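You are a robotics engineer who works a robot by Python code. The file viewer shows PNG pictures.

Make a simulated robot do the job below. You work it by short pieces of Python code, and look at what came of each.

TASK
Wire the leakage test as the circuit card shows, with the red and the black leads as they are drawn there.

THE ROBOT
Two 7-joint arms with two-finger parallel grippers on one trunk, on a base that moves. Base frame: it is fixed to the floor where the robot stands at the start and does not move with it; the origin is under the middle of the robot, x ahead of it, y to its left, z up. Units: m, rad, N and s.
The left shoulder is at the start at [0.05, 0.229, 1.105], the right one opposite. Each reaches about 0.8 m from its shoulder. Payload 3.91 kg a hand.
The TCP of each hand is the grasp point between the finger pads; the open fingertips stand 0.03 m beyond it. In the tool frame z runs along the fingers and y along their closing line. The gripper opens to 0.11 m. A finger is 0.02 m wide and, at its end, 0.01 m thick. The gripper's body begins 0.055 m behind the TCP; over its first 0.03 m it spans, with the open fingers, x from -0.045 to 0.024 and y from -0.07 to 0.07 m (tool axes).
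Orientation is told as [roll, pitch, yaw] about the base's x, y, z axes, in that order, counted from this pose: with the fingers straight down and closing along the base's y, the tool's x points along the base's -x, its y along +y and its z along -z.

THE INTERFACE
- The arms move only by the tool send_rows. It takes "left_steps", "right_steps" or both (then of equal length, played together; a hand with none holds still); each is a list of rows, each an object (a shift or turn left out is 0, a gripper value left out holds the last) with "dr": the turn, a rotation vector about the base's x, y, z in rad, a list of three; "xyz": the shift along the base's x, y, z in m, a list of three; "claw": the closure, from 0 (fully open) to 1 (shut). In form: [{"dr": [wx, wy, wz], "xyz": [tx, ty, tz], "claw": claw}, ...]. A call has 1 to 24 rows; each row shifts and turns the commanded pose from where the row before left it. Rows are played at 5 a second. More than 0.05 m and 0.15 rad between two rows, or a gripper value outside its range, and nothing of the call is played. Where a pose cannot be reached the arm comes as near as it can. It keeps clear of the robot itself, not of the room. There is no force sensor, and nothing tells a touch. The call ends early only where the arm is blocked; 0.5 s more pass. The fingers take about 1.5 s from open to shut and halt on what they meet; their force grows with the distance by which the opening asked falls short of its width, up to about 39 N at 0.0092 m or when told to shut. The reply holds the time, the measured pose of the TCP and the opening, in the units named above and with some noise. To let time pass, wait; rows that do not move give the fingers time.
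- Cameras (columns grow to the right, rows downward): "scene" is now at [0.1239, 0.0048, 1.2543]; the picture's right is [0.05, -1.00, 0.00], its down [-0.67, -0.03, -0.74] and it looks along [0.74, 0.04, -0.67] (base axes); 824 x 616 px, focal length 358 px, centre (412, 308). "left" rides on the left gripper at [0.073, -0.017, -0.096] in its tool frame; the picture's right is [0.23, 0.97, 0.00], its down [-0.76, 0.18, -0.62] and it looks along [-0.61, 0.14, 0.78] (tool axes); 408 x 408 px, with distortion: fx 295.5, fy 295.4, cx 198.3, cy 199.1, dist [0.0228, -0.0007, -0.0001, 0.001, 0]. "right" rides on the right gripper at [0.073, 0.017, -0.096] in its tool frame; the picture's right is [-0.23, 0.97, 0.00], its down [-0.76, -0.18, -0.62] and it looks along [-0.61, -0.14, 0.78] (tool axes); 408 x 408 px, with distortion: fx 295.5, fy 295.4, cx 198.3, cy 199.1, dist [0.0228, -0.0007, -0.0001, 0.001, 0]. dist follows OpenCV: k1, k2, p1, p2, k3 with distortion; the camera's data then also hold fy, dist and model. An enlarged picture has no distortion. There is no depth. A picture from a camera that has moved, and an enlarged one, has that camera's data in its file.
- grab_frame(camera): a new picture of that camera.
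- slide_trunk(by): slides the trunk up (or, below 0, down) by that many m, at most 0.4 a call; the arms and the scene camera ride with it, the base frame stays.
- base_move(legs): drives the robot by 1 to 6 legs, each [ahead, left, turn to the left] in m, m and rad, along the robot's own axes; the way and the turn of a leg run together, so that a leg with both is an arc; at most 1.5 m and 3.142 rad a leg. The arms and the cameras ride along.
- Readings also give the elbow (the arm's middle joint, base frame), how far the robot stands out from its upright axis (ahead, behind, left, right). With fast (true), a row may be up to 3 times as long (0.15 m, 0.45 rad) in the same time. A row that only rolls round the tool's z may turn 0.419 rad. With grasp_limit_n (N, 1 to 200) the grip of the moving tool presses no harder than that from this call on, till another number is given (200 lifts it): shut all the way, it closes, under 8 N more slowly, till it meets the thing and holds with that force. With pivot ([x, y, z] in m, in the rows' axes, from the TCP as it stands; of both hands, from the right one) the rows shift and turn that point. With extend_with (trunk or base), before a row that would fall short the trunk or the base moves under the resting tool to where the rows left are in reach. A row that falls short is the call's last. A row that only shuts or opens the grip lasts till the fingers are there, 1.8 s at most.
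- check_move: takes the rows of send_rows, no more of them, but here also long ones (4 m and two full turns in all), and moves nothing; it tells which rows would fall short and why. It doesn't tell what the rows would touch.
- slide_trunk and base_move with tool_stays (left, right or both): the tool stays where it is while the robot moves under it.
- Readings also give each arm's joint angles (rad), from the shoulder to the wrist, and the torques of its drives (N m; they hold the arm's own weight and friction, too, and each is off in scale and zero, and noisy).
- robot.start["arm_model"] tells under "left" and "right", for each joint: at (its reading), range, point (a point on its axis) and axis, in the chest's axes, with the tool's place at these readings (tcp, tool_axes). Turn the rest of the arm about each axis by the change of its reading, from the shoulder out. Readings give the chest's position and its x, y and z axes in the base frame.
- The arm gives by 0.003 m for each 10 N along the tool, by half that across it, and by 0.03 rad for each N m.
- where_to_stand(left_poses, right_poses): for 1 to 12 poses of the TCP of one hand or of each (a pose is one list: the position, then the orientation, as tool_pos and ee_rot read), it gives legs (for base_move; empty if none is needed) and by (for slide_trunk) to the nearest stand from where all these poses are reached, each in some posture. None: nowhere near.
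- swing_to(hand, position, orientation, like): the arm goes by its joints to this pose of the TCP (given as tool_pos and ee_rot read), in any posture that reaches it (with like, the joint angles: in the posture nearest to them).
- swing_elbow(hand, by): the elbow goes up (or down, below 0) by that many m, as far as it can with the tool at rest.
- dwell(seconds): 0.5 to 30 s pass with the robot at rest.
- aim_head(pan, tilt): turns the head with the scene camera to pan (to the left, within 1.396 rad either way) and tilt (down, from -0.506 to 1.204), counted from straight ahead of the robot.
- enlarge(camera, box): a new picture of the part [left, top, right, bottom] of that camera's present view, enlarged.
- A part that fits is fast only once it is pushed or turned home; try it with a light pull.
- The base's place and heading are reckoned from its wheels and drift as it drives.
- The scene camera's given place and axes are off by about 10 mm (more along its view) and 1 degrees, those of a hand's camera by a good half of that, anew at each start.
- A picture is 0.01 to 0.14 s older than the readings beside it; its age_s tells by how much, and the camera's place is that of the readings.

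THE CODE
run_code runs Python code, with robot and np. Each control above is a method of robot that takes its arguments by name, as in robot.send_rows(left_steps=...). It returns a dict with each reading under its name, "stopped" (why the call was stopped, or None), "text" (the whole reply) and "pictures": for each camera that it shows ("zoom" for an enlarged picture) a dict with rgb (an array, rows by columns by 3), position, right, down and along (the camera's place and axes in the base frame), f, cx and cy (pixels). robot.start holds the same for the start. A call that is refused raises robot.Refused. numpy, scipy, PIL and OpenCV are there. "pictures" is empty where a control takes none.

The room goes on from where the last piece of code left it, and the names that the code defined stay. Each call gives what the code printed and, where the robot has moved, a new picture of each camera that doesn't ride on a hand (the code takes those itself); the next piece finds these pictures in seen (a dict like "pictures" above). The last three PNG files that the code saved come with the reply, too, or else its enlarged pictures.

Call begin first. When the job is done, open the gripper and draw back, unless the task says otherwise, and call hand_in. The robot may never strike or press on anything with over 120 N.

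Request:
begin()

```text
The code runs in /workdir/runs/start0.
time_s: 0.0
left_tool_pos: [0.3935, 0.1385, 1.104]
left_ee_rot: [0.001, -0.001, 0.001]
left_width: 0.1101
left_joint angles: [1.868, 0.651, -1.309, 1.836, -1.208, 1.92, -1.857]
left_joint torques: [11.38, -0.63, 4.6, -1.32, 0.0, 0.1, -0.06]
left_elbow: [0.2951, 0.4016, 1.1856]
right_tool_pos: [0.3695, -0.1931, 1.2242]
right_ee_rot: [0.001, 0.0, -0.003]
right_width: 0.1101
right_joint angles: [2.339, 0.719, -1.566, 1.634, -0.916, 2.011, -2.072]
right_joint torques: [9.29, -3.08, 3.02, -2.67, -0.03, -0.15, -0.14]
right_elbow: [0.2286, -0.4174, 1.2743]
trunk travel left (down, up): [-0.325, 0.178]
robot x, y, heading: [0.0008, -0.002, -0.003]
stands out: [0.438, 0.295, 0.467, 0.48]
chest position: [0.0005, 0.0006, 1.1048]
chest axes: [[1.0, 0.0, 0.0], [0.0, 1.0, 0.0], [0.0, 0.0, 1.0]]
head pan, tilt: [0.051, 0.737]
at 0 s; pictures: scene
```

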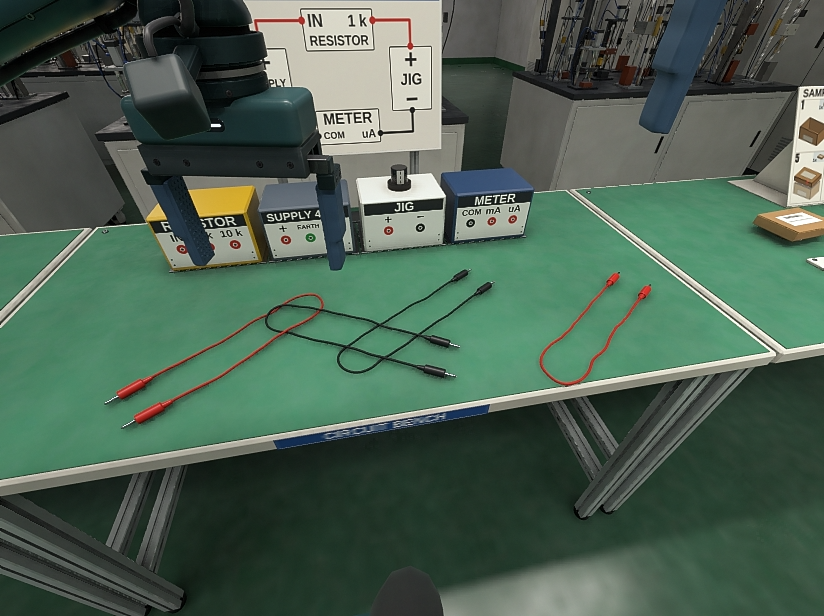

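```python
print(robot.start.keys())
for k,v in robot.start.items():
    if k not in('pictures','text'): print(k,v)
print({k:v for k,v in robot.start['pictures']['scene'].items() if k!='rgb'})
```

```text
dict_keys(['stopped', 'text', 'time_s', 'left_tool_pos', 'left_ee_rot', 'left_width', 'left_joint angles', 'left_joint torques', 'left_elbow', 'right_tool_pos', 'right_ee_rot', 'right_width', 'right_joint angles', 'right_joint torques', 'right_elbow', 'trunk travel left (down, up)', 'robot x, y, heading', 'stands out', 'chest position', 'chest axes', 'head pan, tilt', 'pictures', 'arm_model'])
stopped None
time_s 0.0
left_tool_pos [0.3935, 0.1385, 1.104]
left_ee_rot [0.001, -0.001, 0.001]
left_width 0.1101
left_joint angles [1.868, 0.651, -1.309, 1.836, -1.208, 1.92, -1.857]
left_joint torques [11.38, -0.63, 4.6, -1.32, 0.0, 0.1, -0.06]
left_elbow [0.2951, 0.4016, 1.1856]
right_tool_pos [0.3695, -0.1931, 1.2242]
right_ee_rot [0.001, 0.0, -0.003]
right_width 0.1101
right_joint angles [2.339, 0.719, -1.566, 1.634, -0.916, 2.011, -2.072]
right_joint torques [9.29, -3.08, 3.02, -2.67, -0.03, -0.15, -0.14]
right_elbow [0.2286, -0.4174, 1.2743]
trunk travel left (down, up) [-0.325, 0.178]
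robot x, y, heading [0.0008, -0.002, -0.003]
stands out [0.438, 0.295, 0.467, 0.48]
chest position [0.0005, 0.0006, 1.1048]
chest axes [[1.0, 0.0, 0.0], [0.0, 1.0, 0.0], [0.0, 0.0, 1.0]]
head pan, tilt [0.051, 0.737]
arm_model {'left': {'at': [1.86733, 0.65031, -1.30882, 1.83609, -1.20707, 1.92021, -1.85755], 'range': [[-1.15192, 2.96706], [-0.40143, 2.56563], [-2.56563, 2.56563], [0.03491, 2.51327], [-2.86234, 2.86234], [-2.00713, 2.00713], [-3.00197, 3.00197]], 'point': [[0.05, 0.1646, 0.0], [0.05, 0.229, 0.0], [0.1208, 0.2853, 0.0216], [0.2956, 0.4013, 0.0805], [0.3385, 0.3225, 0.1201], [0.393, 0.1388, 0.19], [0.393, 0.1388, 0.135]], 'axis': [[0.0, -1.0, 0.0], [-0.2922, 0.0, 0.9564], [-0.7612, -0.6054, -0.2326], [0.4322, -0.2061, -0.8779], [-0.2672, 0.9006, -0.343], [0.9587, 0.2844, 0.0], [-0.0001, 0.0006, 1.0]], 'slides': [False, False, False, False, False, False, False], 'tcp': [0.393, 0.1387, 0.0], 'tool_axes': [[-1.0, -0.0017, -0.0001], [-0.0017, 1.0, -0.0006], [0.0001, -0.0006, -1.0]]}, 'right': {'at': [2.33804, 0.71977, -1.56643, 1.63415, -0.91647, 2.00992, -2.07153], 'range': [[-1.15192, 2.96706], [-0.40143, 2.56563], [-2.56563, 2.56563], [0.03491, 2.51327], [-2.86234, 2.86234], [-2.00713, 2.00713], [-3.00197, 3.00197]], 'point': [[0.05, -0.1646, 0.0], [0.05, -0.229, 0.0], [0.1003, -0.2903, 0.0485], [0.2272, -0.4183, 0.171], [0.2805, -0.3544, 0.223], [0.3695, -0.1928, 0.3101], [0.3695, -0.1927, 0.2551]], 'axis': [[0.0, -1.0, 0.0], [0.6942, 0.0, -0.7198], [0.5413, -0.6592, 0.522], [-0.6963, -0.0033, 0.7178], [0.4361, 0.7923, 0.4267], [-0.8761, 0.4822, 0.0003], [0.0006, 0.0016, -1.0]], 'slides': [False, False, False, False, False, False, False], 'tcp': [0.3696, -0.1925, 0.1201], 'tool_axes': [[-1.0, 0.0024, -0.0006], [0.0024, 1.0, 0.0016], [0.0006, 0.0016, -1.0]]}}
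{'position': array([0.1239, 0.0048, 1.2543]), 'right': array([ 0.0506, -0.9987,  0.    ]), 'down': array([-0.6707, -0.034 , -0.741 ]), 'along': array([ 0.74  ,  0.0375, -0.6716]), 'f': 357.5, 'cx': 412.0, 'cy': 308.0, 'age_s': 0.08}
at 0 s; pictures: none, as the robot has not moved
```

```python
import numpy as np, cv2
from PIL import Image
r=robot.send_rows(left_steps=[{"xyz":[-0.01,0.04,0.02]}]*6)
print(r['text'])
```

```text
time_s: 1.7
left_tool_pos: [0.3361, 0.3728, 1.2227]
left_ee_rot: [-0.004, 0.001, -0.001]
left_width: 0.1101
left_joint angles: [2.957, 1.026, -2.347, 1.646, -0.918, 2.014, -2.637]
left_joint torques: [5.74, -8.25, 3.99, -2.26, -0.08, 0.17, -0.01]
left_elbow: [0.0935, 0.4862, 1.2705]
left hand out of reach, approached as far as the arm can: row 6 (row 6: joint 1, 6 at its end (1 is at the shoulder); short by 0.008 m and 0.0 rad)
right_tool_pos: [0.3697, -0.1931, 1.2241]
right_ee_rot: [0.001, 0.0, -0.003]
right_width: 0.1101
right_joint angles: [2.339, 0.719, -1.566, 1.634, -0.916, 2.011, -2.072]
right_joint torques: [9.13, -2.93, 3.08, -2.5, -0.07, -0.18, -0.13]
right_elbow: [0.2286, -0.4174, 1.2743]
left joints allow a turn about the tool's z of: [0.349, -5.585]
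trunk travel left (down, up): [-0.325, 0.178]
robot x, y, heading: [0.0008, -0.002, -0.003]
stands out: [0.416, 0.295, 0.557, 0.48]
chest position: [0.0007, 0.0006, 1.1045]
chest axes: [[1.0, 0.0, -0.0003], [0.0, 1.0, 0.0], [0.0003, 0.0, 1.0]]
head pan, tilt: [0.051, 0.737]
at 2 s; pictures: scene
```

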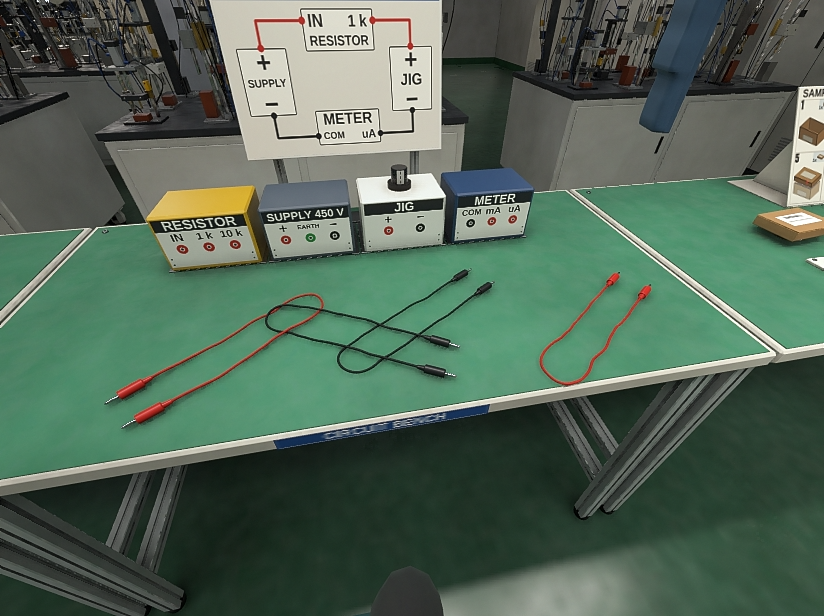

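```python
def save(p,name):
    Image.fromarray(p['rgb']).save(name)
Z={}
def zoom(cam,box,name=None):
    r=robot.enlarge(camera=cam,box=list(box))
    p=r['pictures']['zoom']
    if name: save(p,name); Z[name]=p
    return p
robot.aim_head(pan=0.05,tilt=0.45)
p=zoom('scene',[180,40,480,300],'a.png')
robot.aim_head(pan=0.05,tilt=0.737)
p=zoom('scene',[140,150,360,290],'b.png')
p=zoom('scene',[340,150,560,290],'c.png')
print({k:v for k,v in p.items() if k!='rgb'},p['rgb'].shape)
```

```text
{'position': array([0.1239, 0.0048, 1.2541]), 'right': array([ 0.0506, -0.9987,  0.    ]), 'down': array([-0.6698, -0.0339, -0.7418]), 'along': array([ 0.7409,  0.0375, -0.6706]), 'f': 1338.8, 'cx': 269.7, 'cy': 637.6, 'age_s': 0.093} (616, 824, 3)
at 4 s; pictures: scene, a.png, b.png, c.png
```

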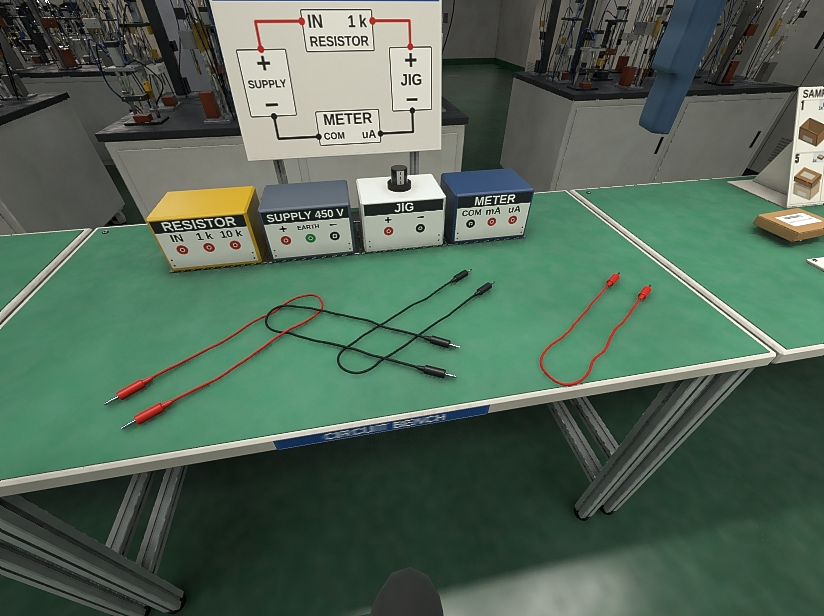

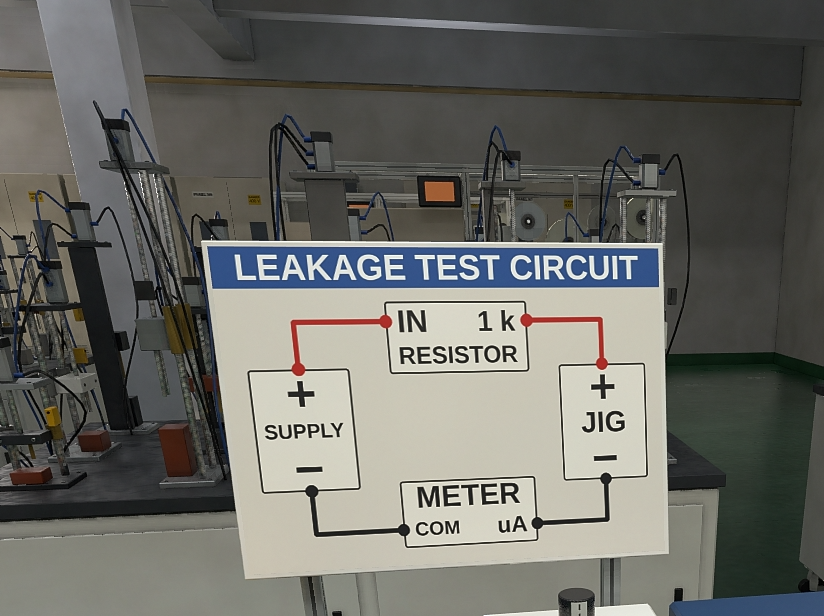

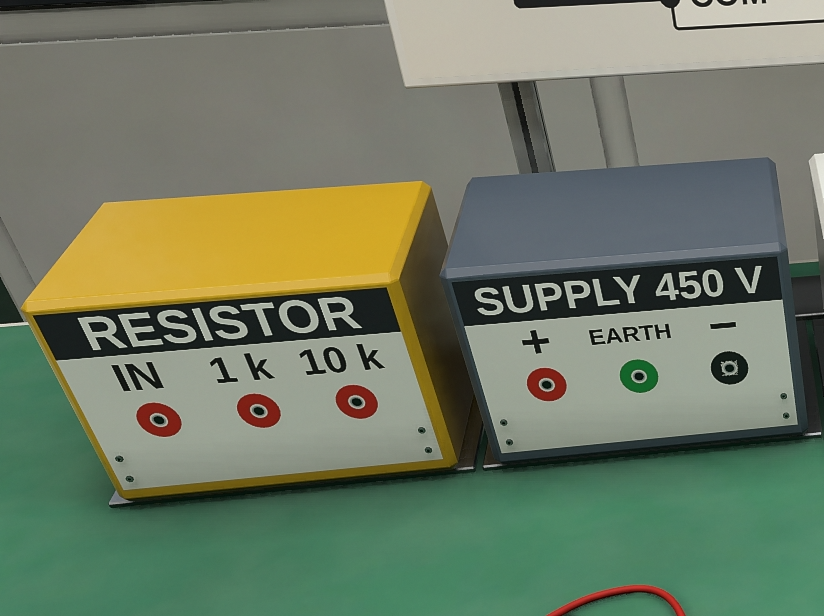

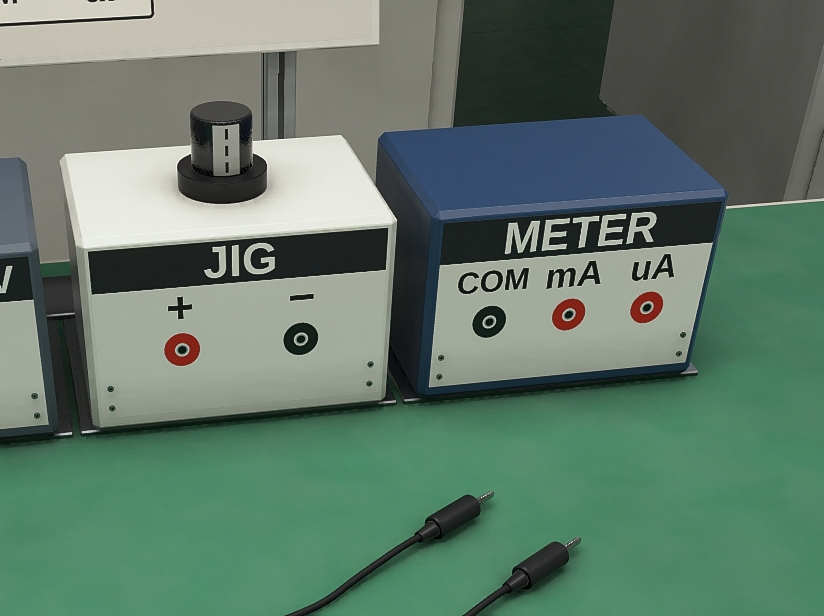

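```python
p=zoom('scene',[90,280,340,450],'a.png')
p=zoom('scene',[250,255,510,400],'b.png')
p=zoom('scene',[500,255,690,400],'c.png')
```

```text
at 4 s; pictures: a.png, b.png, c.png
```

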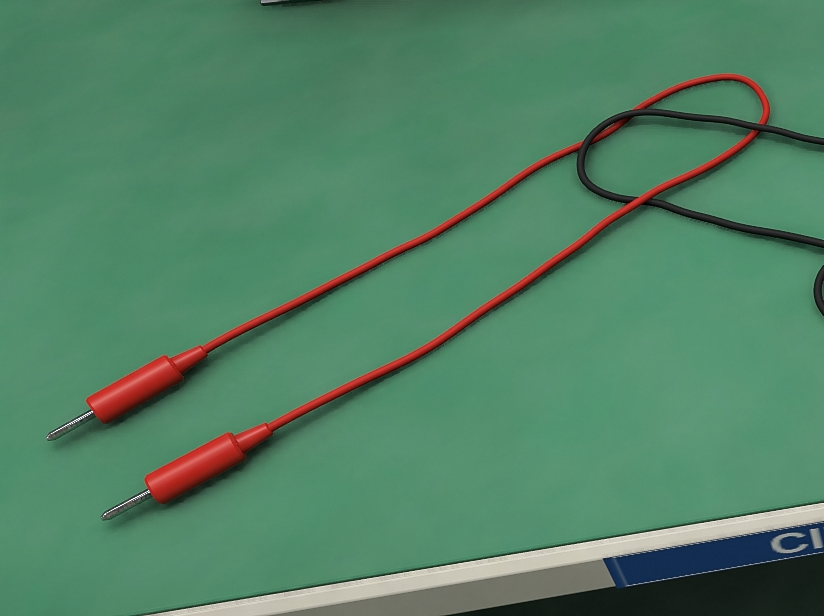

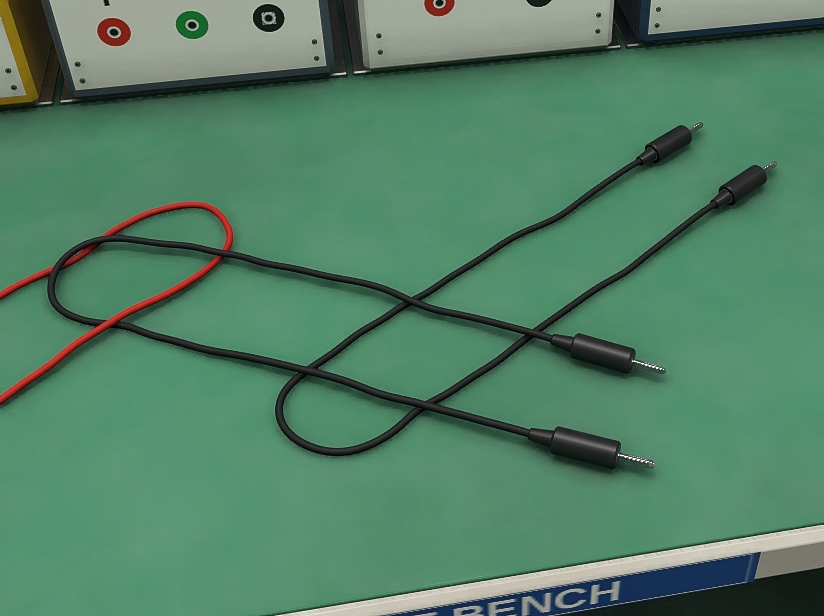

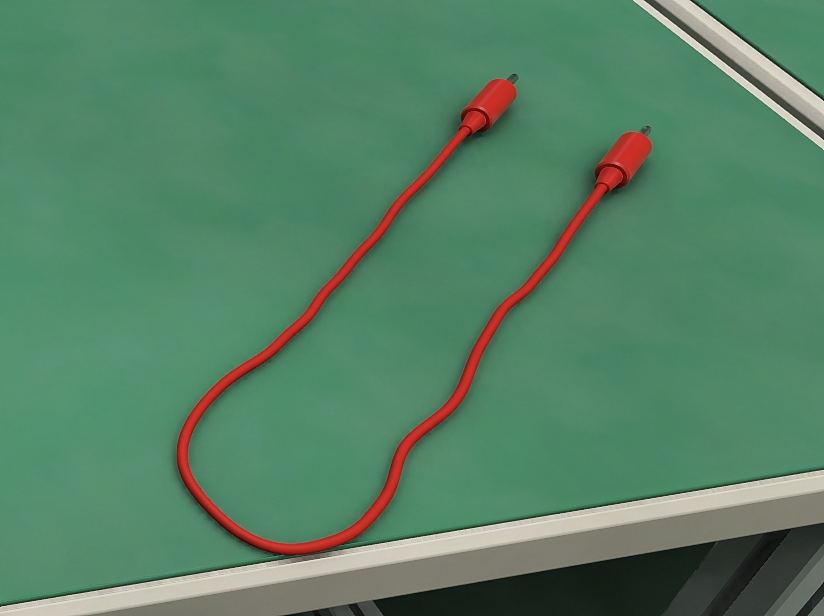

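```python
p=zoom('scene',[250,280,350,355],'a.png')
p=zoom('scene',[325,305,445,385],'b.png')
pl=robot.grab_frame(camera='left')['pictures']['left']
pr=robot.grab_frame(camera='right')['pictures']['right']
Image.fromarray(np.hstack([pl['rgb'],pr['rgb']])).save('c.png')
print({k:v for k,v in pl.items() if k!='rgb'})
print({k:v for k,v in pr.items() if k!='rgb'})
```

```text
{'position': array([0.265 , 0.3545, 1.3168]), 'right': array([-2.290e-01,  9.735e-01,  1.000e-04]), 'down': array([0.7616, 0.1791, 0.6228]), 'along': array([ 0.6062,  0.1426, -0.7824]), 'f': 295.5, 'cx': 198.3, 'cy': 199.1, 'fy': 295.4, 'dist': array([ 0.0228, -0.0007, -0.0001,  0.001 ,  0.    ]), 'model': 'radial', 'age_s': 0.106}
{'position': array([ 0.2973, -0.176 ,  1.32  ]), 'right': array([0.2295, 0.9733, 0.002 ]), 'down': array([ 0.7603, -0.1806,  0.624 ]), 'along': array([ 0.6076, -0.1417, -0.7814]), 'f': 295.5, 'cx': 198.3, 'cy': 199.1, 'fy': 295.4, 'dist': array([ 0.0228, -0.0007, -0.0001,  0.001 ,  0.    ]), 'model': 'radial', 'age_s': 0.077}
at 4 s; pictures: a.png, b.png, c.png
```

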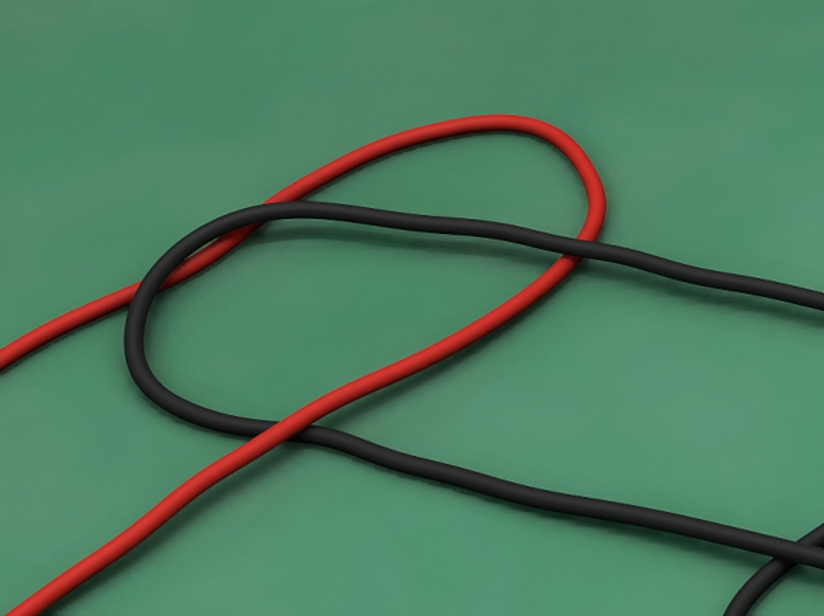

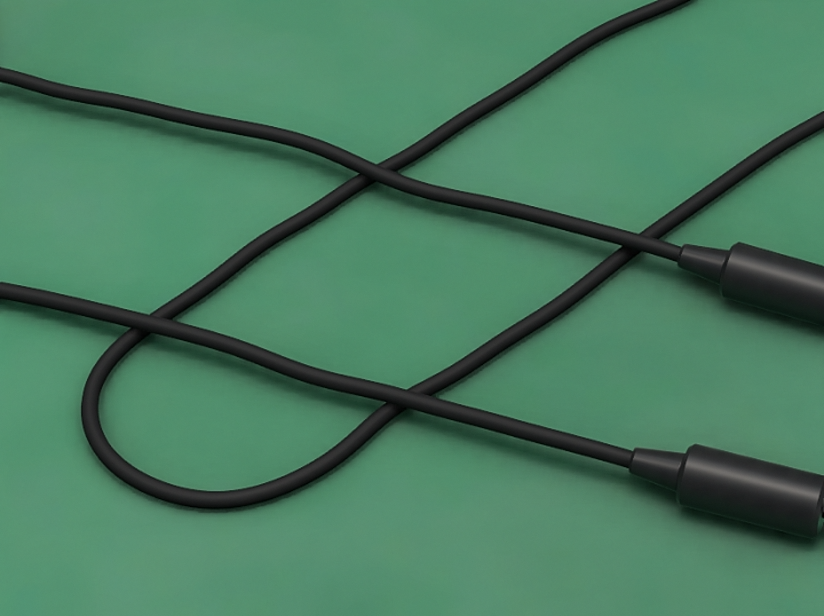

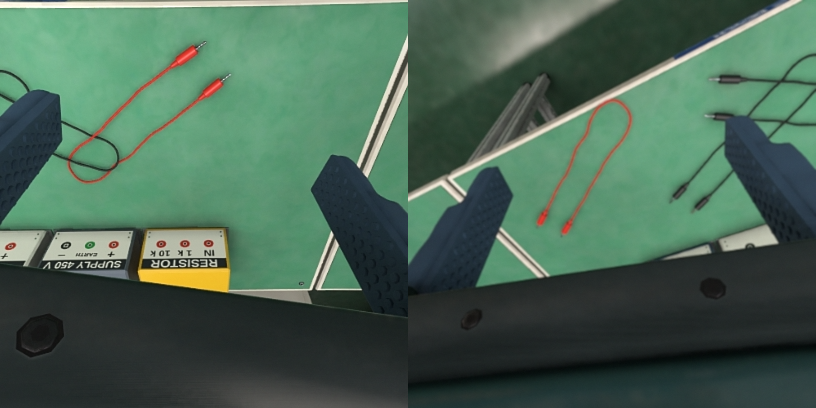

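```python
def ray(p,u,v):
    if 'dist' in p and p.get('dist') is not None:
        K=np.array([[p['f'],0,p['cx']],[0,p.get('fy',p['f']),p['cy']],[0,0,1]])
        x,y=cv2.undistortPoints(np.array([[[u,v]]],float),K,np.array(p['dist']))[0,0]
    else:
        x=(u-p['cx'])/p['f']; y=(v-p['cy'])/p.get('fy',p['f'])
    d=x*np.array(p['right'])+y*np.array(p['down'])+np.array(p['along'])
    return np.array(p['position']),d/np.linalg.norm(d)
def tri(*rays):
    A=np.zeros((3,3));b=np.zeros(3)
    for o,d in rays:
        M=np.eye(3)-np.outer(d,d);A+=M;b+=M@o
    X=np.linalg.solve(A,b)
    return X,[float(np.linalg.norm(np.cross(X-o,d))) for o,d in rays]
def onz(p,u,v,z):
    o,d=ray(p,u,v); return o+d*(z-o[2])/d[2]
def proj(p,X):
    q=np.array(X)-p['position']; x=q@p['right']/(q@p['along']); y=q@p['down']/(q@p['along'])
    if 'dist' in p:
        k1,k2,p1,p2,k3=p['dist']; r2=x*x+y*y; s=1+k1*r2+k2*r2*r2
        x,y=x*s+2*p1*x*y+p2*(r2+2*x*x), y*s+p1*(r2+2*y*y)+2*p2*x*y
    return np.array([p['cx']+p['f']*x,p['cy']+p.get('fy',p['f'])*y])
np.set_printoptions(precision=4,suppress=True)
ps=robot.grab_frame(camera='scene')['pictures']['scene']
for n,a,b in [('IN',(182,250),(208,243)),('1k',(209,247),(185,243)),('10k',(235,245),(162,243)),('S+',(286,240),(114,244)),('S-',(335,236),(66,245)),('J+',(388,231),(10,246)),('r1',(131,389),(212,88)),('r2',(149,413),(186,56))]:
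    print(n,*tri(ray(ps,*a),ray(pl,*b)))
for n,a,b in [('r3',(613,279),(567-408,228)),('r4',(644,292),(543-408,217)),('b3',(461,275),(702-408,203)),('b4',(484,289),(679-408,193)),('b2',(434,371),(729-408,79))]:
    print(n,*tri(ray(ps,*a),ray(pr,*b)))
```

```text
IN [0.7092 0.4858 0.8719] [0.01093450275895218, 0.01093450275895225]
1k [0.7213 0.4375 0.8721] [0.010218268265306592, 0.010218268265306684]
10k [0.7324 0.3894 0.8718] [0.010551067345922245, 0.010551067345922517]
S+ [0.7525 0.2905 0.8758] [0.011765303904038531, 0.01176530390403835]
S- [0.7735 0.1935 0.8777] [0.01354329934754201, 0.01354329934754222]
J+ [0.7934 0.0847 0.8832] [0.015166964724515815, 0.015166964724515718]
r1 [0.407  0.4141 0.8319] [0.006240020821328404, 0.006240020821328456]
r2 [0.3699 0.3638 0.8342] [0.006279375490537375, 0.006279375490537406]
r3 [ 0.778  -0.3985  0.7776] [0.009829437337056966, 0.00982943733705686]
r4 [ 0.7251 -0.4407  0.7841] [0.0084418655421078, 0.008441865542107818]
b3 [ 0.7658 -0.0653  0.7858] [0.009261412781190536, 0.009261412781190505]
b4 [ 0.7328 -0.1133  0.775 ] [0.009568036526726735, 0.009568036526726758]
b2 [ 0.4982 -0.0086  0.7828] [0.006444464458519083, 0.00644446445851913]
at 4 s; pictures: none, as the robot has not moved
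```

```python
zt=0.80
for n,a in [('edgeL',(0,482)),('edgeM',(380,420)),('edgeR',(773,353)),('backL',(95,229)),('backR',(570,191)),('boxL',(172,270)),('boxR',(524,237))]:
    print(n,onz(ps,*a,zt))
for n,a in [('footL',(175,605)),('footR',(580,515)),('footR2',(606,510)),('base',(410,570))]:
    print(n,onz(ps,*a,0))
def plen(pts):
    P=np.array([onz(ps,u,v,zt) for u,v in pts]);return np.linalg.norm(np.diff(P,axis=0),axis=1).sum(),P[0],P[-1]
print(plen([(152,378),(250,323),(290,300),(312,294),(323,303),(312,317),(272,338),(172,402)]))
print(plen([(425,337),(372,322),(320,310),(285,306),(266,318),(272,330),(345,347),(418,366)]))
print(plen([(452,281),(410,305),(372,330),(345,347),(338,362),(355,373),(384,358),(440,320),(476,294)]))
print(plen([(608,285),(585,310),(560,340),(541,362),(548,377),(570,385),(588,374),(593,359),(606,347),(618,325),(638,298)]))
```

```text
edgeL [0.2809 0.5207 0.8   ]
edgeM [0.3887 0.0633 0.8   ]
edgeR [ 0.5445 -0.5749  0.8   ]
backL [0.8804 0.8388 0.8   ]
backR [ 1.1667 -0.4121  0.8   ]
boxL [0.721  0.5508 0.8   ]
boxR [ 0.896  -0.2283  0.8   ]
footL [0.271  0.6591 0.    ]
footR [ 0.5535 -0.5098  0.    ]
footR2 [ 0.5726 -0.5978  0.    ]
base [0.3818 0.0236 0.    ]
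(np.float64(0.6198094986684412), array([0.4428, 0.4263, 0.8   ]), array([0.4024, 0.3715, 0.8   ]))
(np.float64(0.6268111368896498), array([0.5517, 0.0038, 0.8   ]), array([0.4874, 0.0135, 0.8   ]))
(np.float64(0.6292386818183935), array([ 0.7129, -0.0482,  0.8   ]), array([ 0.6733, -0.0943,  0.8   ]))
(np.float64(0.6286836933399562), array([ 0.7157, -0.3654,  0.8   ]), array([ 0.6771, -0.4095,  0.8   ]))
at 4 s; pictures: none, as the robot has not moved
```

```python
from scipy.spatial.transform import Rotation as Rot
import time
R0=np.diag([-1.,1,-1])
def Rof(e): return Rot.from_euler('xyz',e).as_matrix()@R0
def Eof(R): return Rot.from_matrix(R@R0.T).as_euler('xyz')
ST={}
def upd(r):
    for k,v in r.items():
        if k not in('pictures','text'): ST[k]=v
    return r
def grab(cam):
    r=robot.grab_frame(camera=cam); upd(r); return r['pictures'][cam]
r=robot.grab_frame(camera='left'); print(r.keys()); print(r['text'])
for i in range(4):
    r=robot.grab_frame(camera='left'); p=r['pictures']['left']
    print(r.get('left_tool_pos'),r.get('left_ee_rot'),p['position'],p['along'],p['right'])
r=robot.aim_head(pan=0.0,tilt=1.2); print(r['text'])
```

```text
dict_keys(['stopped', 'text', 'taken', 'pictures'])
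taken
None None [0.265  0.3545 1.3168] [ 0.6062  0.1426 -0.7824] [-0.229   0.9735  0.0001]
None None [0.265  0.3545 1.3168] [ 0.6062  0.1426 -0.7824] [-0.229   0.9735  0.0001]
None None [0.265  0.3545 1.3168] [ 0.6062  0.1426 -0.7824] [-0.229   0.9735  0.0001]
None None [0.265  0.3545 1.3168] [ 0.6062  0.1426 -0.7824] [-0.229   0.9735  0.0001]
time_s: 5.4
left_tool_pos: [0.3362, 0.3725, 1.2227]
left_ee_rot: [0.001, 0.001, 0.002]
left_width: 0.1101
left_joint angles: [2.953, 1.025, -2.344, 1.648, -0.922, 2.014, -2.635]
left_joint torques: [6.05, -7.89, 3.61, -2.44, 0.01, 0.12, -0.06]
left_elbow: [0.0956, 0.4878, 1.2726]
right_tool_pos: [0.3695, -0.1931, 1.2242]
right_ee_rot: [0.001, 0.0, -0.003]
right_width: 0.1101
right_joint angles: [2.339, 0.719, -1.566, 1.634, -0.916, 2.011, -2.072]
right_joint torques: [9.3, -3.12, 3.06, -2.65, -0.05, -0.15, -0.15]
right_elbow: [0.2286, -0.4174, 1.2743]
trunk travel left (down, up): [-0.325, 0.178]
robot x, y, heading: [0.0008, -0.002, -0.003]
stands out: [0.416, 0.295, 0.557, 0.48]
chest position: [0.0005, 0.0006, 1.1046]
chest axes: [[1.0, 0.0, 0.0], [0.0, 1.0, 0.0], [0.0, 0.0, 1.0]]
head pan, tilt: [-0.002, 1.199]
at 5 s; pictures: scene
```

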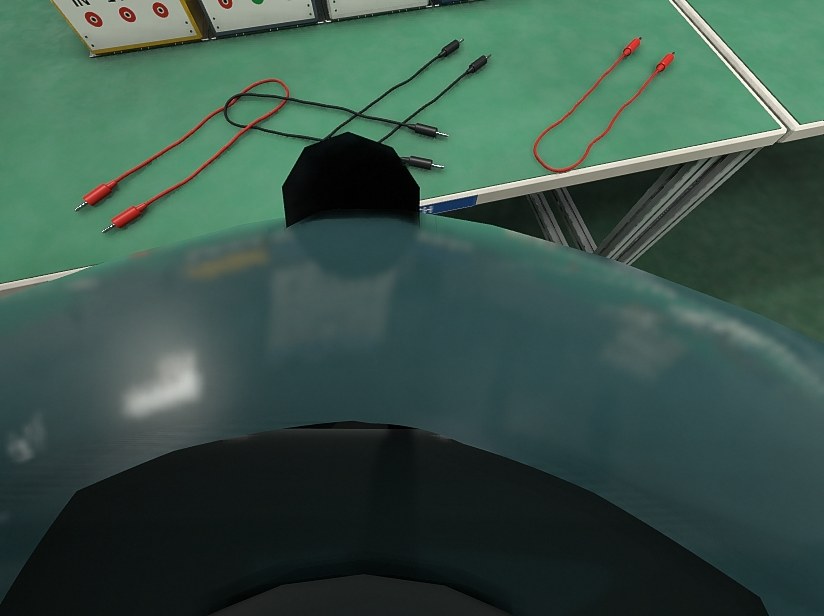

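```python
upd(robot.aim_head(pan=0.0,tilt=0.737))
def pose(h): return np.array(ST[h+'_tool_pos']),Rof(ST[h+'_ee_rot'])
def mkrows(p0,Ra,p1,Rb,step=0.04,astep=0.12,n=None):
    dp=np.array(p1)-p0; w=Rot.from_matrix(Rb@Ra.T).as_rotvec()
    if n is None: n=max(1,int(np.ceil(np.linalg.norm(dp)/step)),int(np.ceil(np.linalg.norm(w)/astep)))
    return [{"xyz":(dp/n).tolist(),"dr":(w/n).tolist()} for _ in range(n)]
def send(h,rows,**kw):
    r=None
    for i in range(0,len(rows),24):
        r=upd(robot.send_rows(**{h+'_steps':rows[i:i+24]},**kw))
        msg=[l for l in r['text'].split('\n') if 'reach' in l or 'block' in l or 'short' in l]
        if r['stopped'] or msg:
            print('!!',r['stopped'],msg); r['bad']=True; break
    return r
def goto(h,p,R=None,step=0.04,astep=0.12,**kw):
    p0,Ra=pose(h)
    if R is None: R=Ra
    return send(h,mkrows(p0,Ra,p,R,step,astep),**kw)
def chk(h,p,R):
    p0,Ra=pose(h)
    rows=mkrows(p0,Ra,p,R,0.05,0.15)
    if len(rows)>24: rows=mkrows(p0,Ra,p,R,n=24)
    return robot.check_move(**{h+'_steps':rows})['text']
print(chk('right',[0.33,-0.35,1.1],Rof([0,0,2.2])))
```

```text
right hand would fall short: row 7, 8, 9, 10, 11, 12, 13, 14, 15 (row 7: joint 6, 7 at its end (1 is at the shoulder); short by 0.013 m and 0.14 rad; another posture of the arm reaches the last pose; with extend_with the robot looks for a place from which the rows are in reach)
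at 7 s; pictures: scene
```

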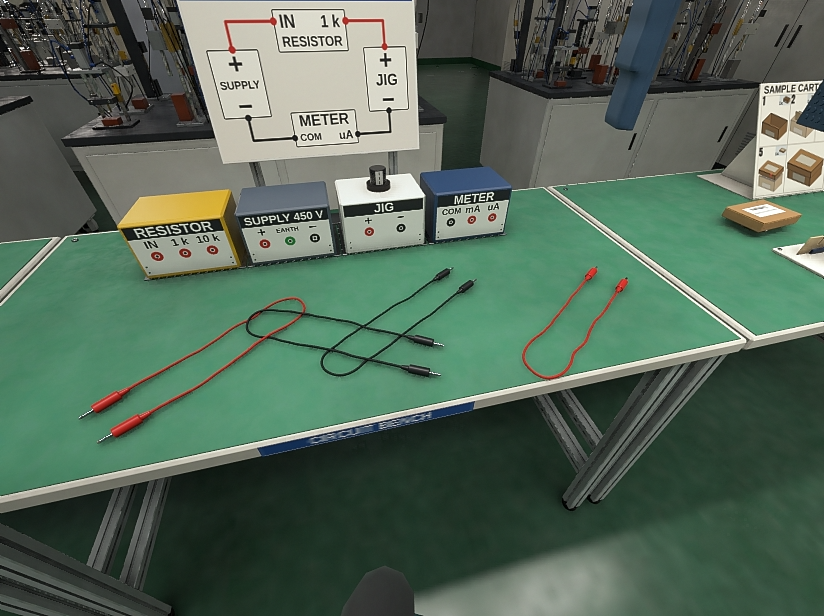

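```python
r=goto('left',[0.36,0.30,1.08],Rof([0,0,1.5]))
r=goto('left',[0.36,0.30,1.08],Rof([0,0,2.9]))
r=goto('left',[0.33,0.33,1.08],Rof([0,0,3.9]))
print(r['text'])
p=grab('left'); Image.fromarray(p['rgb'][::-1,::-1]).resize((816,816)).save('a.png'); pb=p
```

```text
time_s: 14.6
left_tool_pos: [0.3294, 0.3298, 1.0808]
left_ee_rot: [-0.002, -0.001, -2.379]
left_width: 0.1101
left_joint angles: [2.613, 1.278, -2.147, 2.091, -1.117, 1.815, 1.548]
left_joint torques: [6.01, -6.99, 4.19, -2.17, -0.03, 0.14, -0.11]
left_elbow: [0.1127, 0.5224, 1.1909]
right_tool_pos: [0.3695, -0.1931, 1.2242]
right_ee_rot: [0.001, 0.0, -0.003]
right_width: 0.1101
right_joint angles: [2.339, 0.719, -1.566, 1.634, -0.916, 2.011, -2.072]
right_joint torques: [9.28, -3.02, 3.05, -2.64, -0.05, -0.14, -0.13]
right_elbow: [0.2286, -0.4174, 1.2743]
left joints allow a turn about the tool's z of: [4.538, -1.396]
trunk travel left (down, up): [-0.325, 0.178]
robot x, y, heading: [0.0008, -0.002, -0.003]
stands out: [0.416, 0.295, 0.589, 0.48]
chest position: [0.0005, 0.0006, 1.1047]
chest axes: [[1.0, 0.0, 0.0], [0.0, 1.0, 0.0], [0.0, 0.0, 1.0]]
head pan, tilt: [-0.002, 0.735]
at 15 s; pictures: scene, a.png
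```

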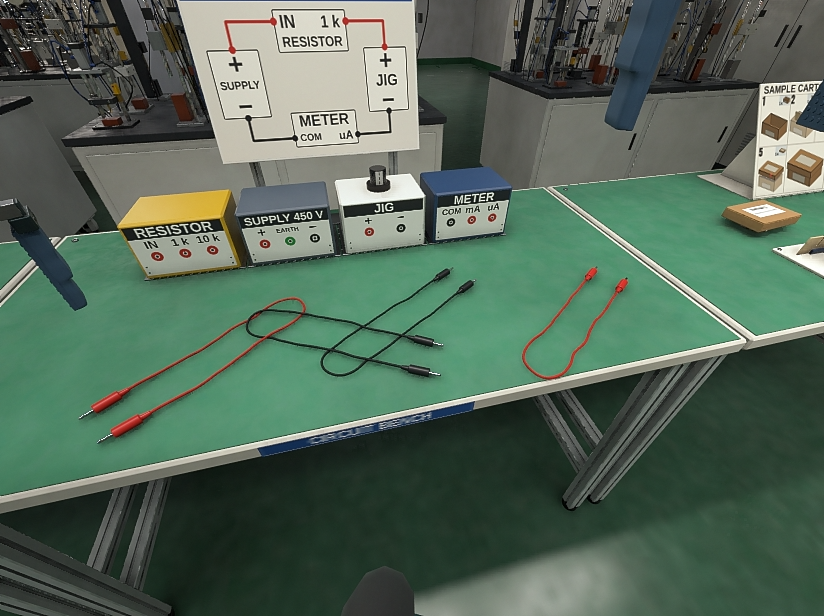

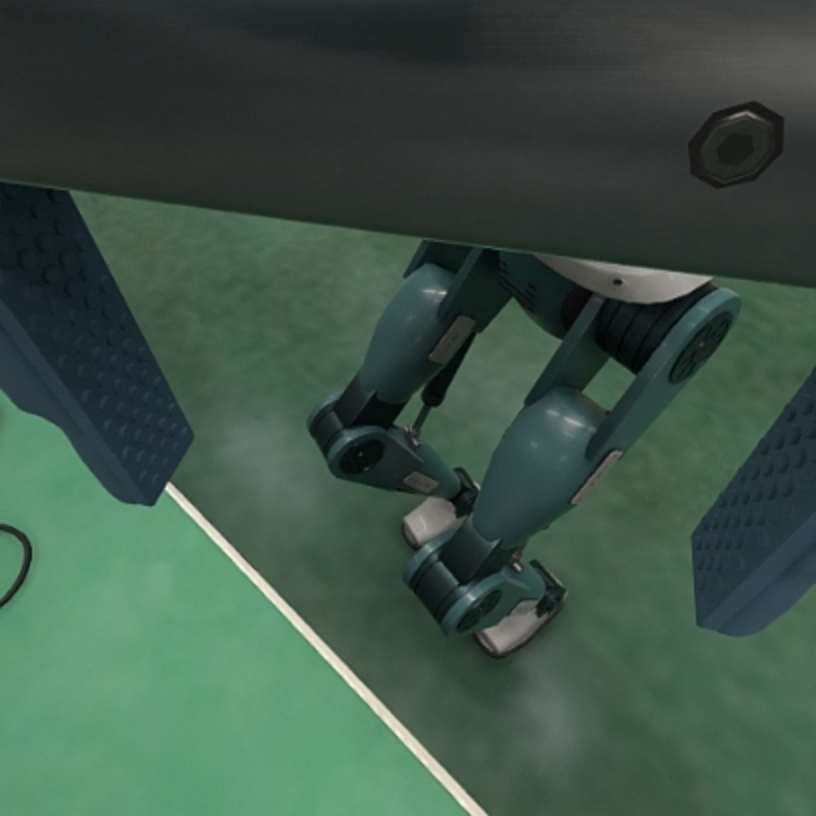

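```python
r=goto('left',[0.36,0.30,1.08],Rof([0,0,2.0]))
r=goto('left',[0.38,0.25,1.08],Rof([0,0,0.0]))
r=goto('right',[0.38,-0.25,1.08],Rof([0,0,0.0]))
r=upd(robot.base_move(legs=[[0,0,0.228],[0.13,0,0]]))
print(r['text'])
```

```text
time_s: 25.5
left_tool_pos: [0.4416, 0.3597, 1.0796]
left_ee_rot: [-0.001, 0.004, 0.233]
left_width: 0.1101
left_joint angles: [2.175, 1.012, -1.745, 1.97, -1.141, 1.759, -2.164]
left_joint torques: [9.2, -2.87, 4.57, -1.88, 0.01, 0.09, -0.06]
left_elbow: [0.2144, 0.5468, 1.2053]
right_tool_pos: [0.5571, -0.1277, 1.0811]
right_ee_rot: [0.002, 0.0, 0.225]
right_width: 0.1101
right_joint angles: [2.253, 1.004, -1.836, 1.965, -1.119, 1.726, -2.19]
right_joint torques: [9.03, -4.06, 3.86, -2.17, -0.02, -0.16, -0.15]
right_elbow: [0.4285, -0.3922, 1.2177]
trunk travel left (down, up): [-0.325, 0.178]
robot x, y, heading: [0.1302, 0.0311, 0.229]
stands out: [0.43, 0.295, 0.546, 0.547]
chest position: [0.1282, 0.0299, 1.1052]
chest axes: [[0.9739, 0.2272, -0.0005], [-0.2272, 0.9739, 0.0], [0.0005, 0.0001, 1.0]]
head pan, tilt: [-0.002, 0.735]
at 26 s; pictures: scene
```

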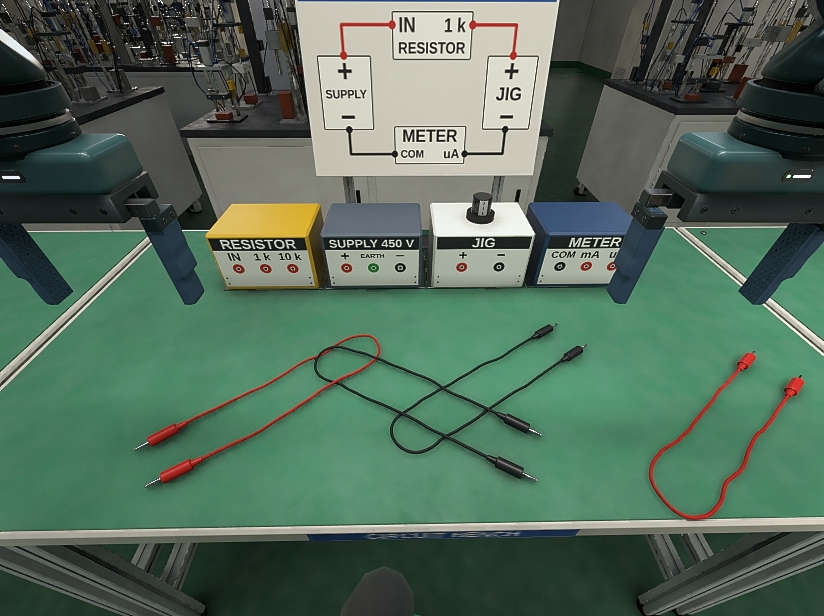

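```python
TH=0.229; O=np.array([0.1302,0.0311,0]); RW=Rot.from_euler('z',TH).as_matrix()
def W2B(p): return O+RW@np.array(p,float)
def B2W(p): return RW.T@(np.array(p,float)-O)
def RWk(roll,pitch,yaw):  # degrees, work frame; returns work-frame tool matrix
    return Rof(np.radians([roll,pitch,yaw]))
def wpose(h):
    p,R=pose(h); return B2W(p),RW.T@R
def wgoto(h,p,R=None,**kw):
    return goto(h,W2B(p),None if R is None else RW@R,**kw)
def wchk(h,p,R): return chk(h,W2B(p),RW@R)
def toW(p):
    q=dict(p); q['position']=B2W(p['position'])
    for k in('right','down','along'): q[k]=RW.T@np.array(p[k])
    return q
def wshow(h):
    p,R=wpose(h); print(h,p,np.degrees(Eof(R)).round(2),ST[h+'_width'])
ps=toW(seen['scene'])
SP={'IN':(238,269),'1k':(266,269),'10k':(293,268),'S+':(346,268),'E':(373,267),'S-':(400,267),'J+':(461,267),'J-':(499,267),'COM':(559,266),'mA':(586,266),'uA':(612,266)}
SK={k:onz(ps,*v,0.852) for k,v in SP.items()}
for k in SK: print(k,SK[k])
print(onz(ps,320,290,0.8),onz(ps,400,527,0.8))
wgoto('left',[0.48,0.2,0.95],RWk(0,-20,0)); wgoto('right',[0.48,-0.25,0.95],RWk(0,-20,0))
wshow('left');wshow('right')
pl=grab('left');pr=grab('right')
Image.fromarray(np.hstack([pl['rgb'][::-1,::-1],pr['rgb'][::-1,::-1]])).resize((1632,816)).save('a.png')
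```

```text
IN [0.6773 0.3301 0.852 ]
1k [0.6772 0.2767 0.852 ]
10k [0.6804 0.226  0.852 ]
S+ [0.6802 0.1245 0.852 ]
E [0.6834 0.0731 0.852 ]
S- [0.6833 0.0212 0.852 ]
J+ [ 0.6832 -0.0959  0.852 ]
J- [ 0.6831 -0.1689  0.852 ]
COM [ 0.6862 -0.2852  0.852 ]
mA [ 0.6861 -0.3373  0.852 ]
uA [ 0.686  -0.3874  0.852 ]
[0.6775 0.1827 0.8   ] [0.2547 0.0124 0.8   ]
left [0.4817 0.1991 0.9522] [ -0.23 -20.17   0.  ] 0.1101
right [ 0.4792 -0.2488  0.9511] [ -0.29 -19.94   0.17] 0.1101
at 28 s; pictures: scene, a.png
```

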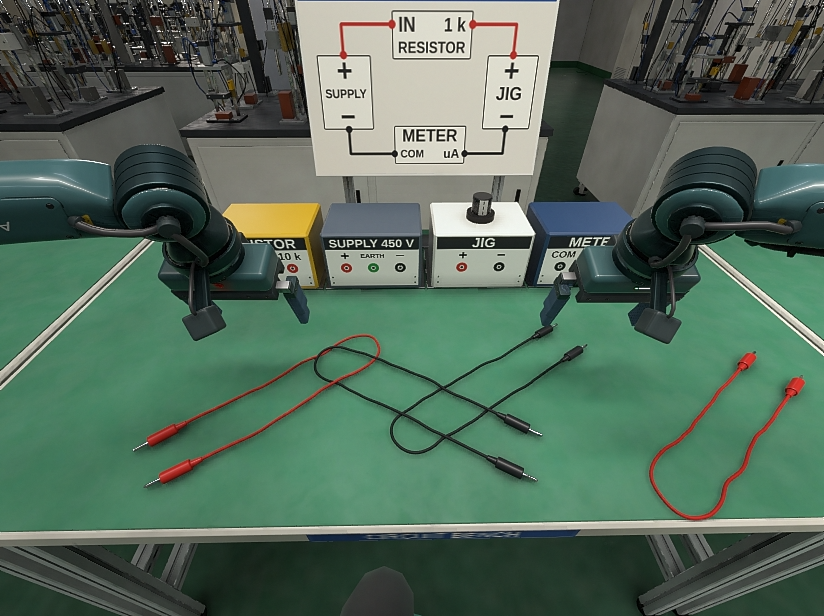

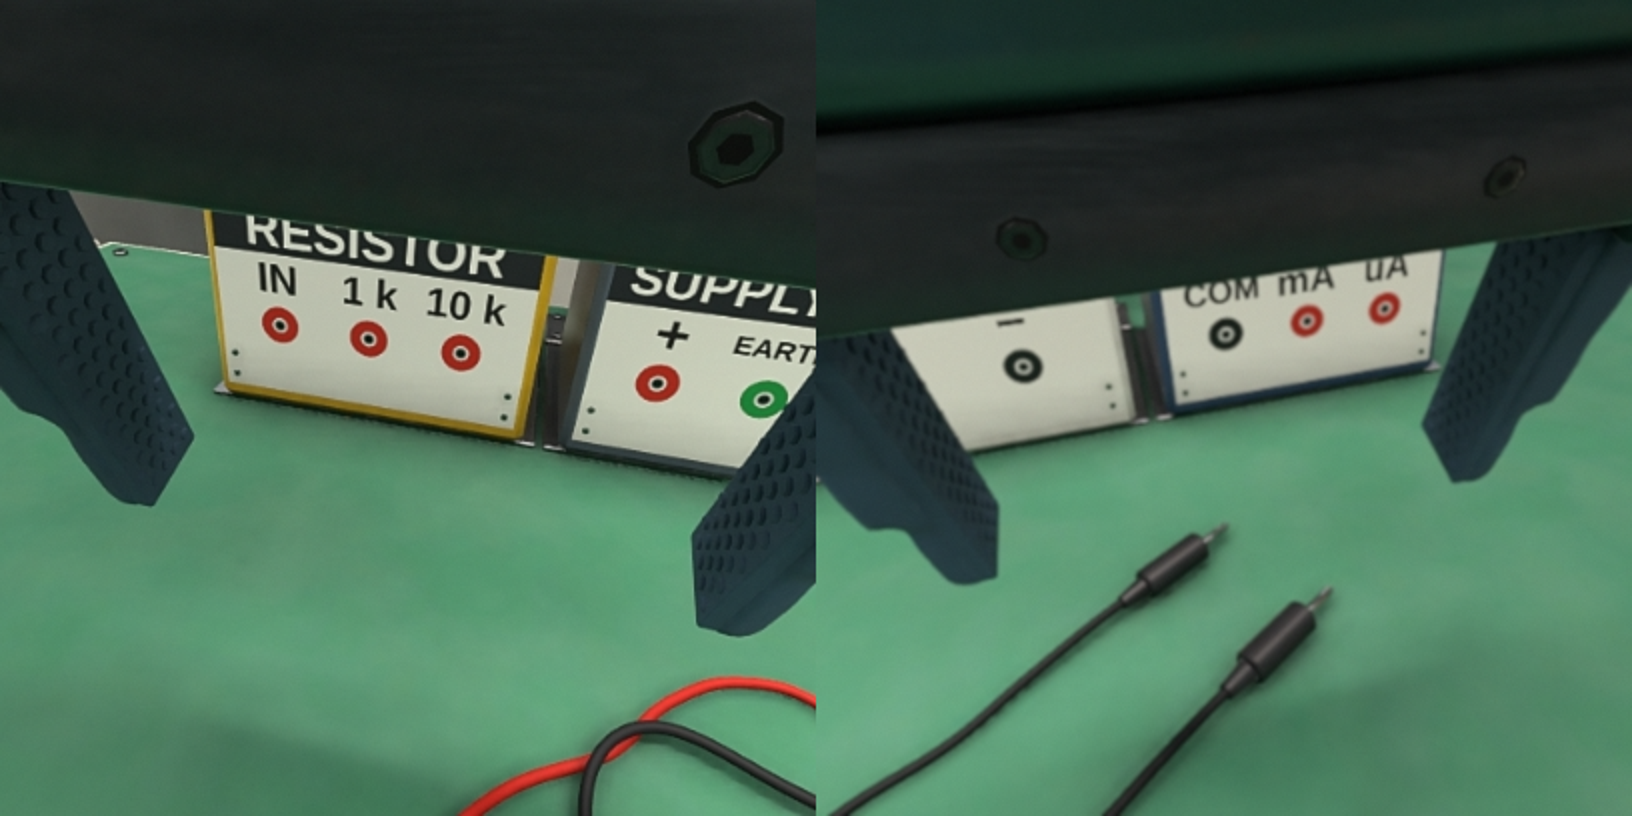

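```python
import datetime; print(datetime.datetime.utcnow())
from scipy import ndimage as ndi
CAL={'left':np.zeros(6),'right':np.zeros(6),'scene':np.zeros(6)}
def corr(p,c):
    # p in work frame; c = (rotvec, shift) in camera axes
    q=dict(p); A=np.stack([p['right'],p['down'],p['along']],1)
    U,_,Vt=np.linalg.svd(A); A=U@Vt
    q['position']=p['position']+A@c[3:6]; A=A@Rot.from_rotvec(c[:3]).as_matrix()
    q['right'],q['down'],q['along']=A.T
    return q
def cam(p,name): return corr(toW(p),CAL[name])
def ring(p,X,maxd=0.02,rad=0.0105):
    # p corrected picture in work frame; X predicted centre
    z=(X-p['position'])@p['along']
    if z<0.03: return None
    uv=proj(p,X); s=p['f']/z; H,Wd=p['rgb'].shape[:2]
    if not(0<uv[0]<Wd and 0<uv[1]<H): return None
    h=int(s*(maxd+rad*1.8))+3
    x0,y0=max(0,int(uv[0])-h),max(0,int(uv[1])-h); x1,y1=min(Wd,int(uv[0])+h),min(H,int(uv[1])+h)
    g=p['rgb'][y0:y1,x0:x1].astype(np.float32).min(2)
    k=max(1,int(round(40/(s*rad))))
    g=cv2.resize(g,None,fx=k,fy=k,interpolation=cv2.INTER_CUBIC)
    hi=np.percentile(g,85); lo=np.percentile(g,4)
    m=ndi.binary_fill_holes(g<(hi+lo)/2).astype(np.uint8)
    cs,_=cv2.findContours(m,cv2.RETR_EXTERNAL,cv2.CHAIN_APPROX_NONE)
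    ang=np.linspace(0,2*np.pi,24,endpoint=False)
    pc=np.array([proj(p,X+rad*np.array([0,np.cos(a),np.sin(a)])) for a in ang])
    A0=cv2.contourArea(pc.astype(np.float32))*k*k
    best=None
    for c in cs:
        A=cv2.contourArea(c)
        if len(c)<20 or not(0.6<A/A0<1.5): continue
        P=c[:,0,:].astype(float)
        if P.min()<1 or P[:,0].max()>m.shape[1]-2 or P[:,1].max()>m.shape[0]-2: continue
        (cx,cy),(a,b),t=cv2.fitEllipse(c); t=np.radians(t)
        D=(P-[cx,cy])@np.array([[np.cos(t),-np.sin(t)],[np.sin(t),np.cos(t)]])
        e=np.sqrt((2*D[:,0]/a)**2+(2*D[:,1]/b)**2)-1
        if e.std()>0.025: continue
        u=np.array([x0+(cx+.5)/k-.5,y0+(cy+.5)/k-.5])
        (ex,ey),_,_=cv2.fitEllipse(pc.astype(np.float32))
        u=u-(np.array([ex,ey])-uv)
        d=np.linalg.norm(u-uv)/s
        if d<maxd and(best is None or d<best[1]): best=(u,d,np.sqrt(A/A0)*rad,e.std())
    return best
for nm,p in(('left',pl),('right',pr)):
    q=cam(p,nm)
    for k,X in SK.items():
        b=ring(q,X,0.024)
        if b: print(nm,k,proj(q,X),b)
t=time.time();p=zoom('left',[150,200,230,280],'a.png');print(time.time()-t,{k:v for k,v in p.items() if k!='rgb'},p['rgb'].shape)
q=cam(p,'left');b=ring(q,SK['10k'],0.024);print(b,ray(q,*b[0]),ray(cam(pl,'left'),*ring(cam(pl,'left'),SK['10k'],0.024)[0]))
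```

```text
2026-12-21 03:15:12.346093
right J- [299.3779 203.6859] (array([303.7548, 224.143 ]), np.float64(0.023529017453216294), np.float64(0.01027981279430697), np.float64(0.009358115524739386))
right COM [198.8255 221.6813] (array([202.4764, 240.3394]), np.float64(0.022615946258252216), np.float64(0.010165755223551665), np.float64(0.009020612301629018))
right mA [157.0242 228.6196] (array([161.9313, 246.9032]), np.float64(0.02298992723697442), np.float64(0.01012444690143868), np.float64(0.00913265078077339))
right uA [118.2834 235.0695] (array([123.1805, 253.1764]), np.float64(0.023228761109945574), np.float64(0.010033302281295692), np.float64(0.009190603637455864))
1.661332130432129 {'position': array([0.4604, 0.2941, 1.0163]), 'right': array([-0.4265,  0.9008, -0.0817]), 'down': array([0.4443, 0.2873, 0.8485]), 'along': array([ 0.7879,  0.3256, -0.5228]), 'f': 1508.2, 'cx': 246.3, 'cy': -4.6, 'age_s': 0.084} (408, 408, 3)
Traceback (most recent call last):
  File "code13", line 51, in <module>
    q=cam(p,'left');b=ring(q,SK['10k'],0.024);print(b,ray(q,*b[0]),ray(cam(pl,'left'),*ring(cam(pl,'left'),SK['10k'],0.024)[0]))
                                                             ~^^^
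TypeError: 'NoneType' object is not subscriptable
at 28 s; pictures: a.png
```

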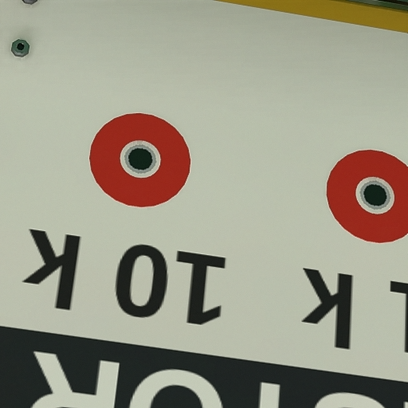

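```python
qL=cam(pl,'left');qR=cam(pr,'right')
def un(u,v): return (407-u/2,407-v/2)
for k,a in {'IN':(280,325),'1k':(368,339),'10k':(460,353),'S+':(657,383)}.items():
    print(k,*tri(ray(ps,*SP[k]),ray(qL,*un(*a))))
for k,a in {'J-':(1022-816,366),'COM':(1225-816,334),'mA':(1306-816,321),'uA':(1384-816,308)}.items():
    print(k,*tri(ray(ps,*SP[k]),ray(qR,*un(*a))))
SK={k:onz(ps,*v,0.885) for k,v in SP.items()}
for nm,p in(('left',pl),('right',pr)):
    q=cam(p,nm)
    for k,X in SK.items():
        b=ring(q,X,0.024)
        if b: print(nm,k,X,proj(q,X),b)
```

```text
IN [0.579  0.2709 0.9229] [0.0006767632812499587, 0.0006767632812501395]
1k [0.5956 0.2378 0.9132] [0.0027545050991185068, 0.0027545050991184274]
10k [0.6145 0.2012 0.9033] [0.004043638018370566, 0.004043638018370711]
S+ [0.6279 0.1146 0.8961] [0.00575148616233357, 0.005751486162333675]
J- [ 0.6694 -0.1678  0.8732] [0.01033337427093653, 0.010333374270936379]
COM [ 0.6528 -0.2724  0.8837] [0.008483328023707843, 0.008483328023707812]
mA [ 0.632  -0.3092  0.8957] [0.006570003152175532, 0.006570003152175586]
uA [ 0.6101 -0.3392  0.9084] [0.004386852051962673, 0.0043868520519624535]
left IN [0.6317 0.303  0.885 ] [274.8947 234.1667] (array([267.369 , 244.8168]), np.float64(0.013068393368544266), np.float64(0.009482754560178174), np.float64(0.009967480516396461))
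left 1k [0.6316 0.2539 0.885 ] [227.7496 225.9341] (array([223.1284, 237.8726]), np.float64(0.012532520497666485), np.float64(0.009437887281184325), np.float64(0.010543456981034845))
left 10k [0.6345 0.2074 0.885 ] [180.5388 219.1695] (array([177.12  , 230.8117]), np.float64(0.011714974448108931), np.float64(0.009487646490730667), np.float64(0.009559346940486851))
left S+ [0.6344 0.1142 0.885 ] [ 80.9943 201.9762] (array([ 78.7989, 215.6572]), np.float64(0.012768738687330566), np.float64(0.009507909979323511), np.float64(0.009007857831774841))
right COM [ 0.6399 -0.2619  0.885 ] [214.431  226.8008] (array([202.4565, 240.2811]), np.float64(0.01781719911842777), np.float64(0.008311846849602044), np.float64(0.010230874161370683))
right mA [ 0.6398 -0.3097  0.885 ] [167.9797 234.3298] (array([161.9067, 246.8583]), np.float64(0.014075763738671246), np.float64(0.008316182092286423), np.float64(0.010747090816393644))
right uA [ 0.6397 -0.3557  0.885 ] [125.1299 241.3066] (array([123.1652, 253.1477]), np.float64(0.012398612506769546), np.float64(0.008264313203367393), np.float64(0.010642669226405868))
at 28 s; pictures: none, as the robot has not moved
```

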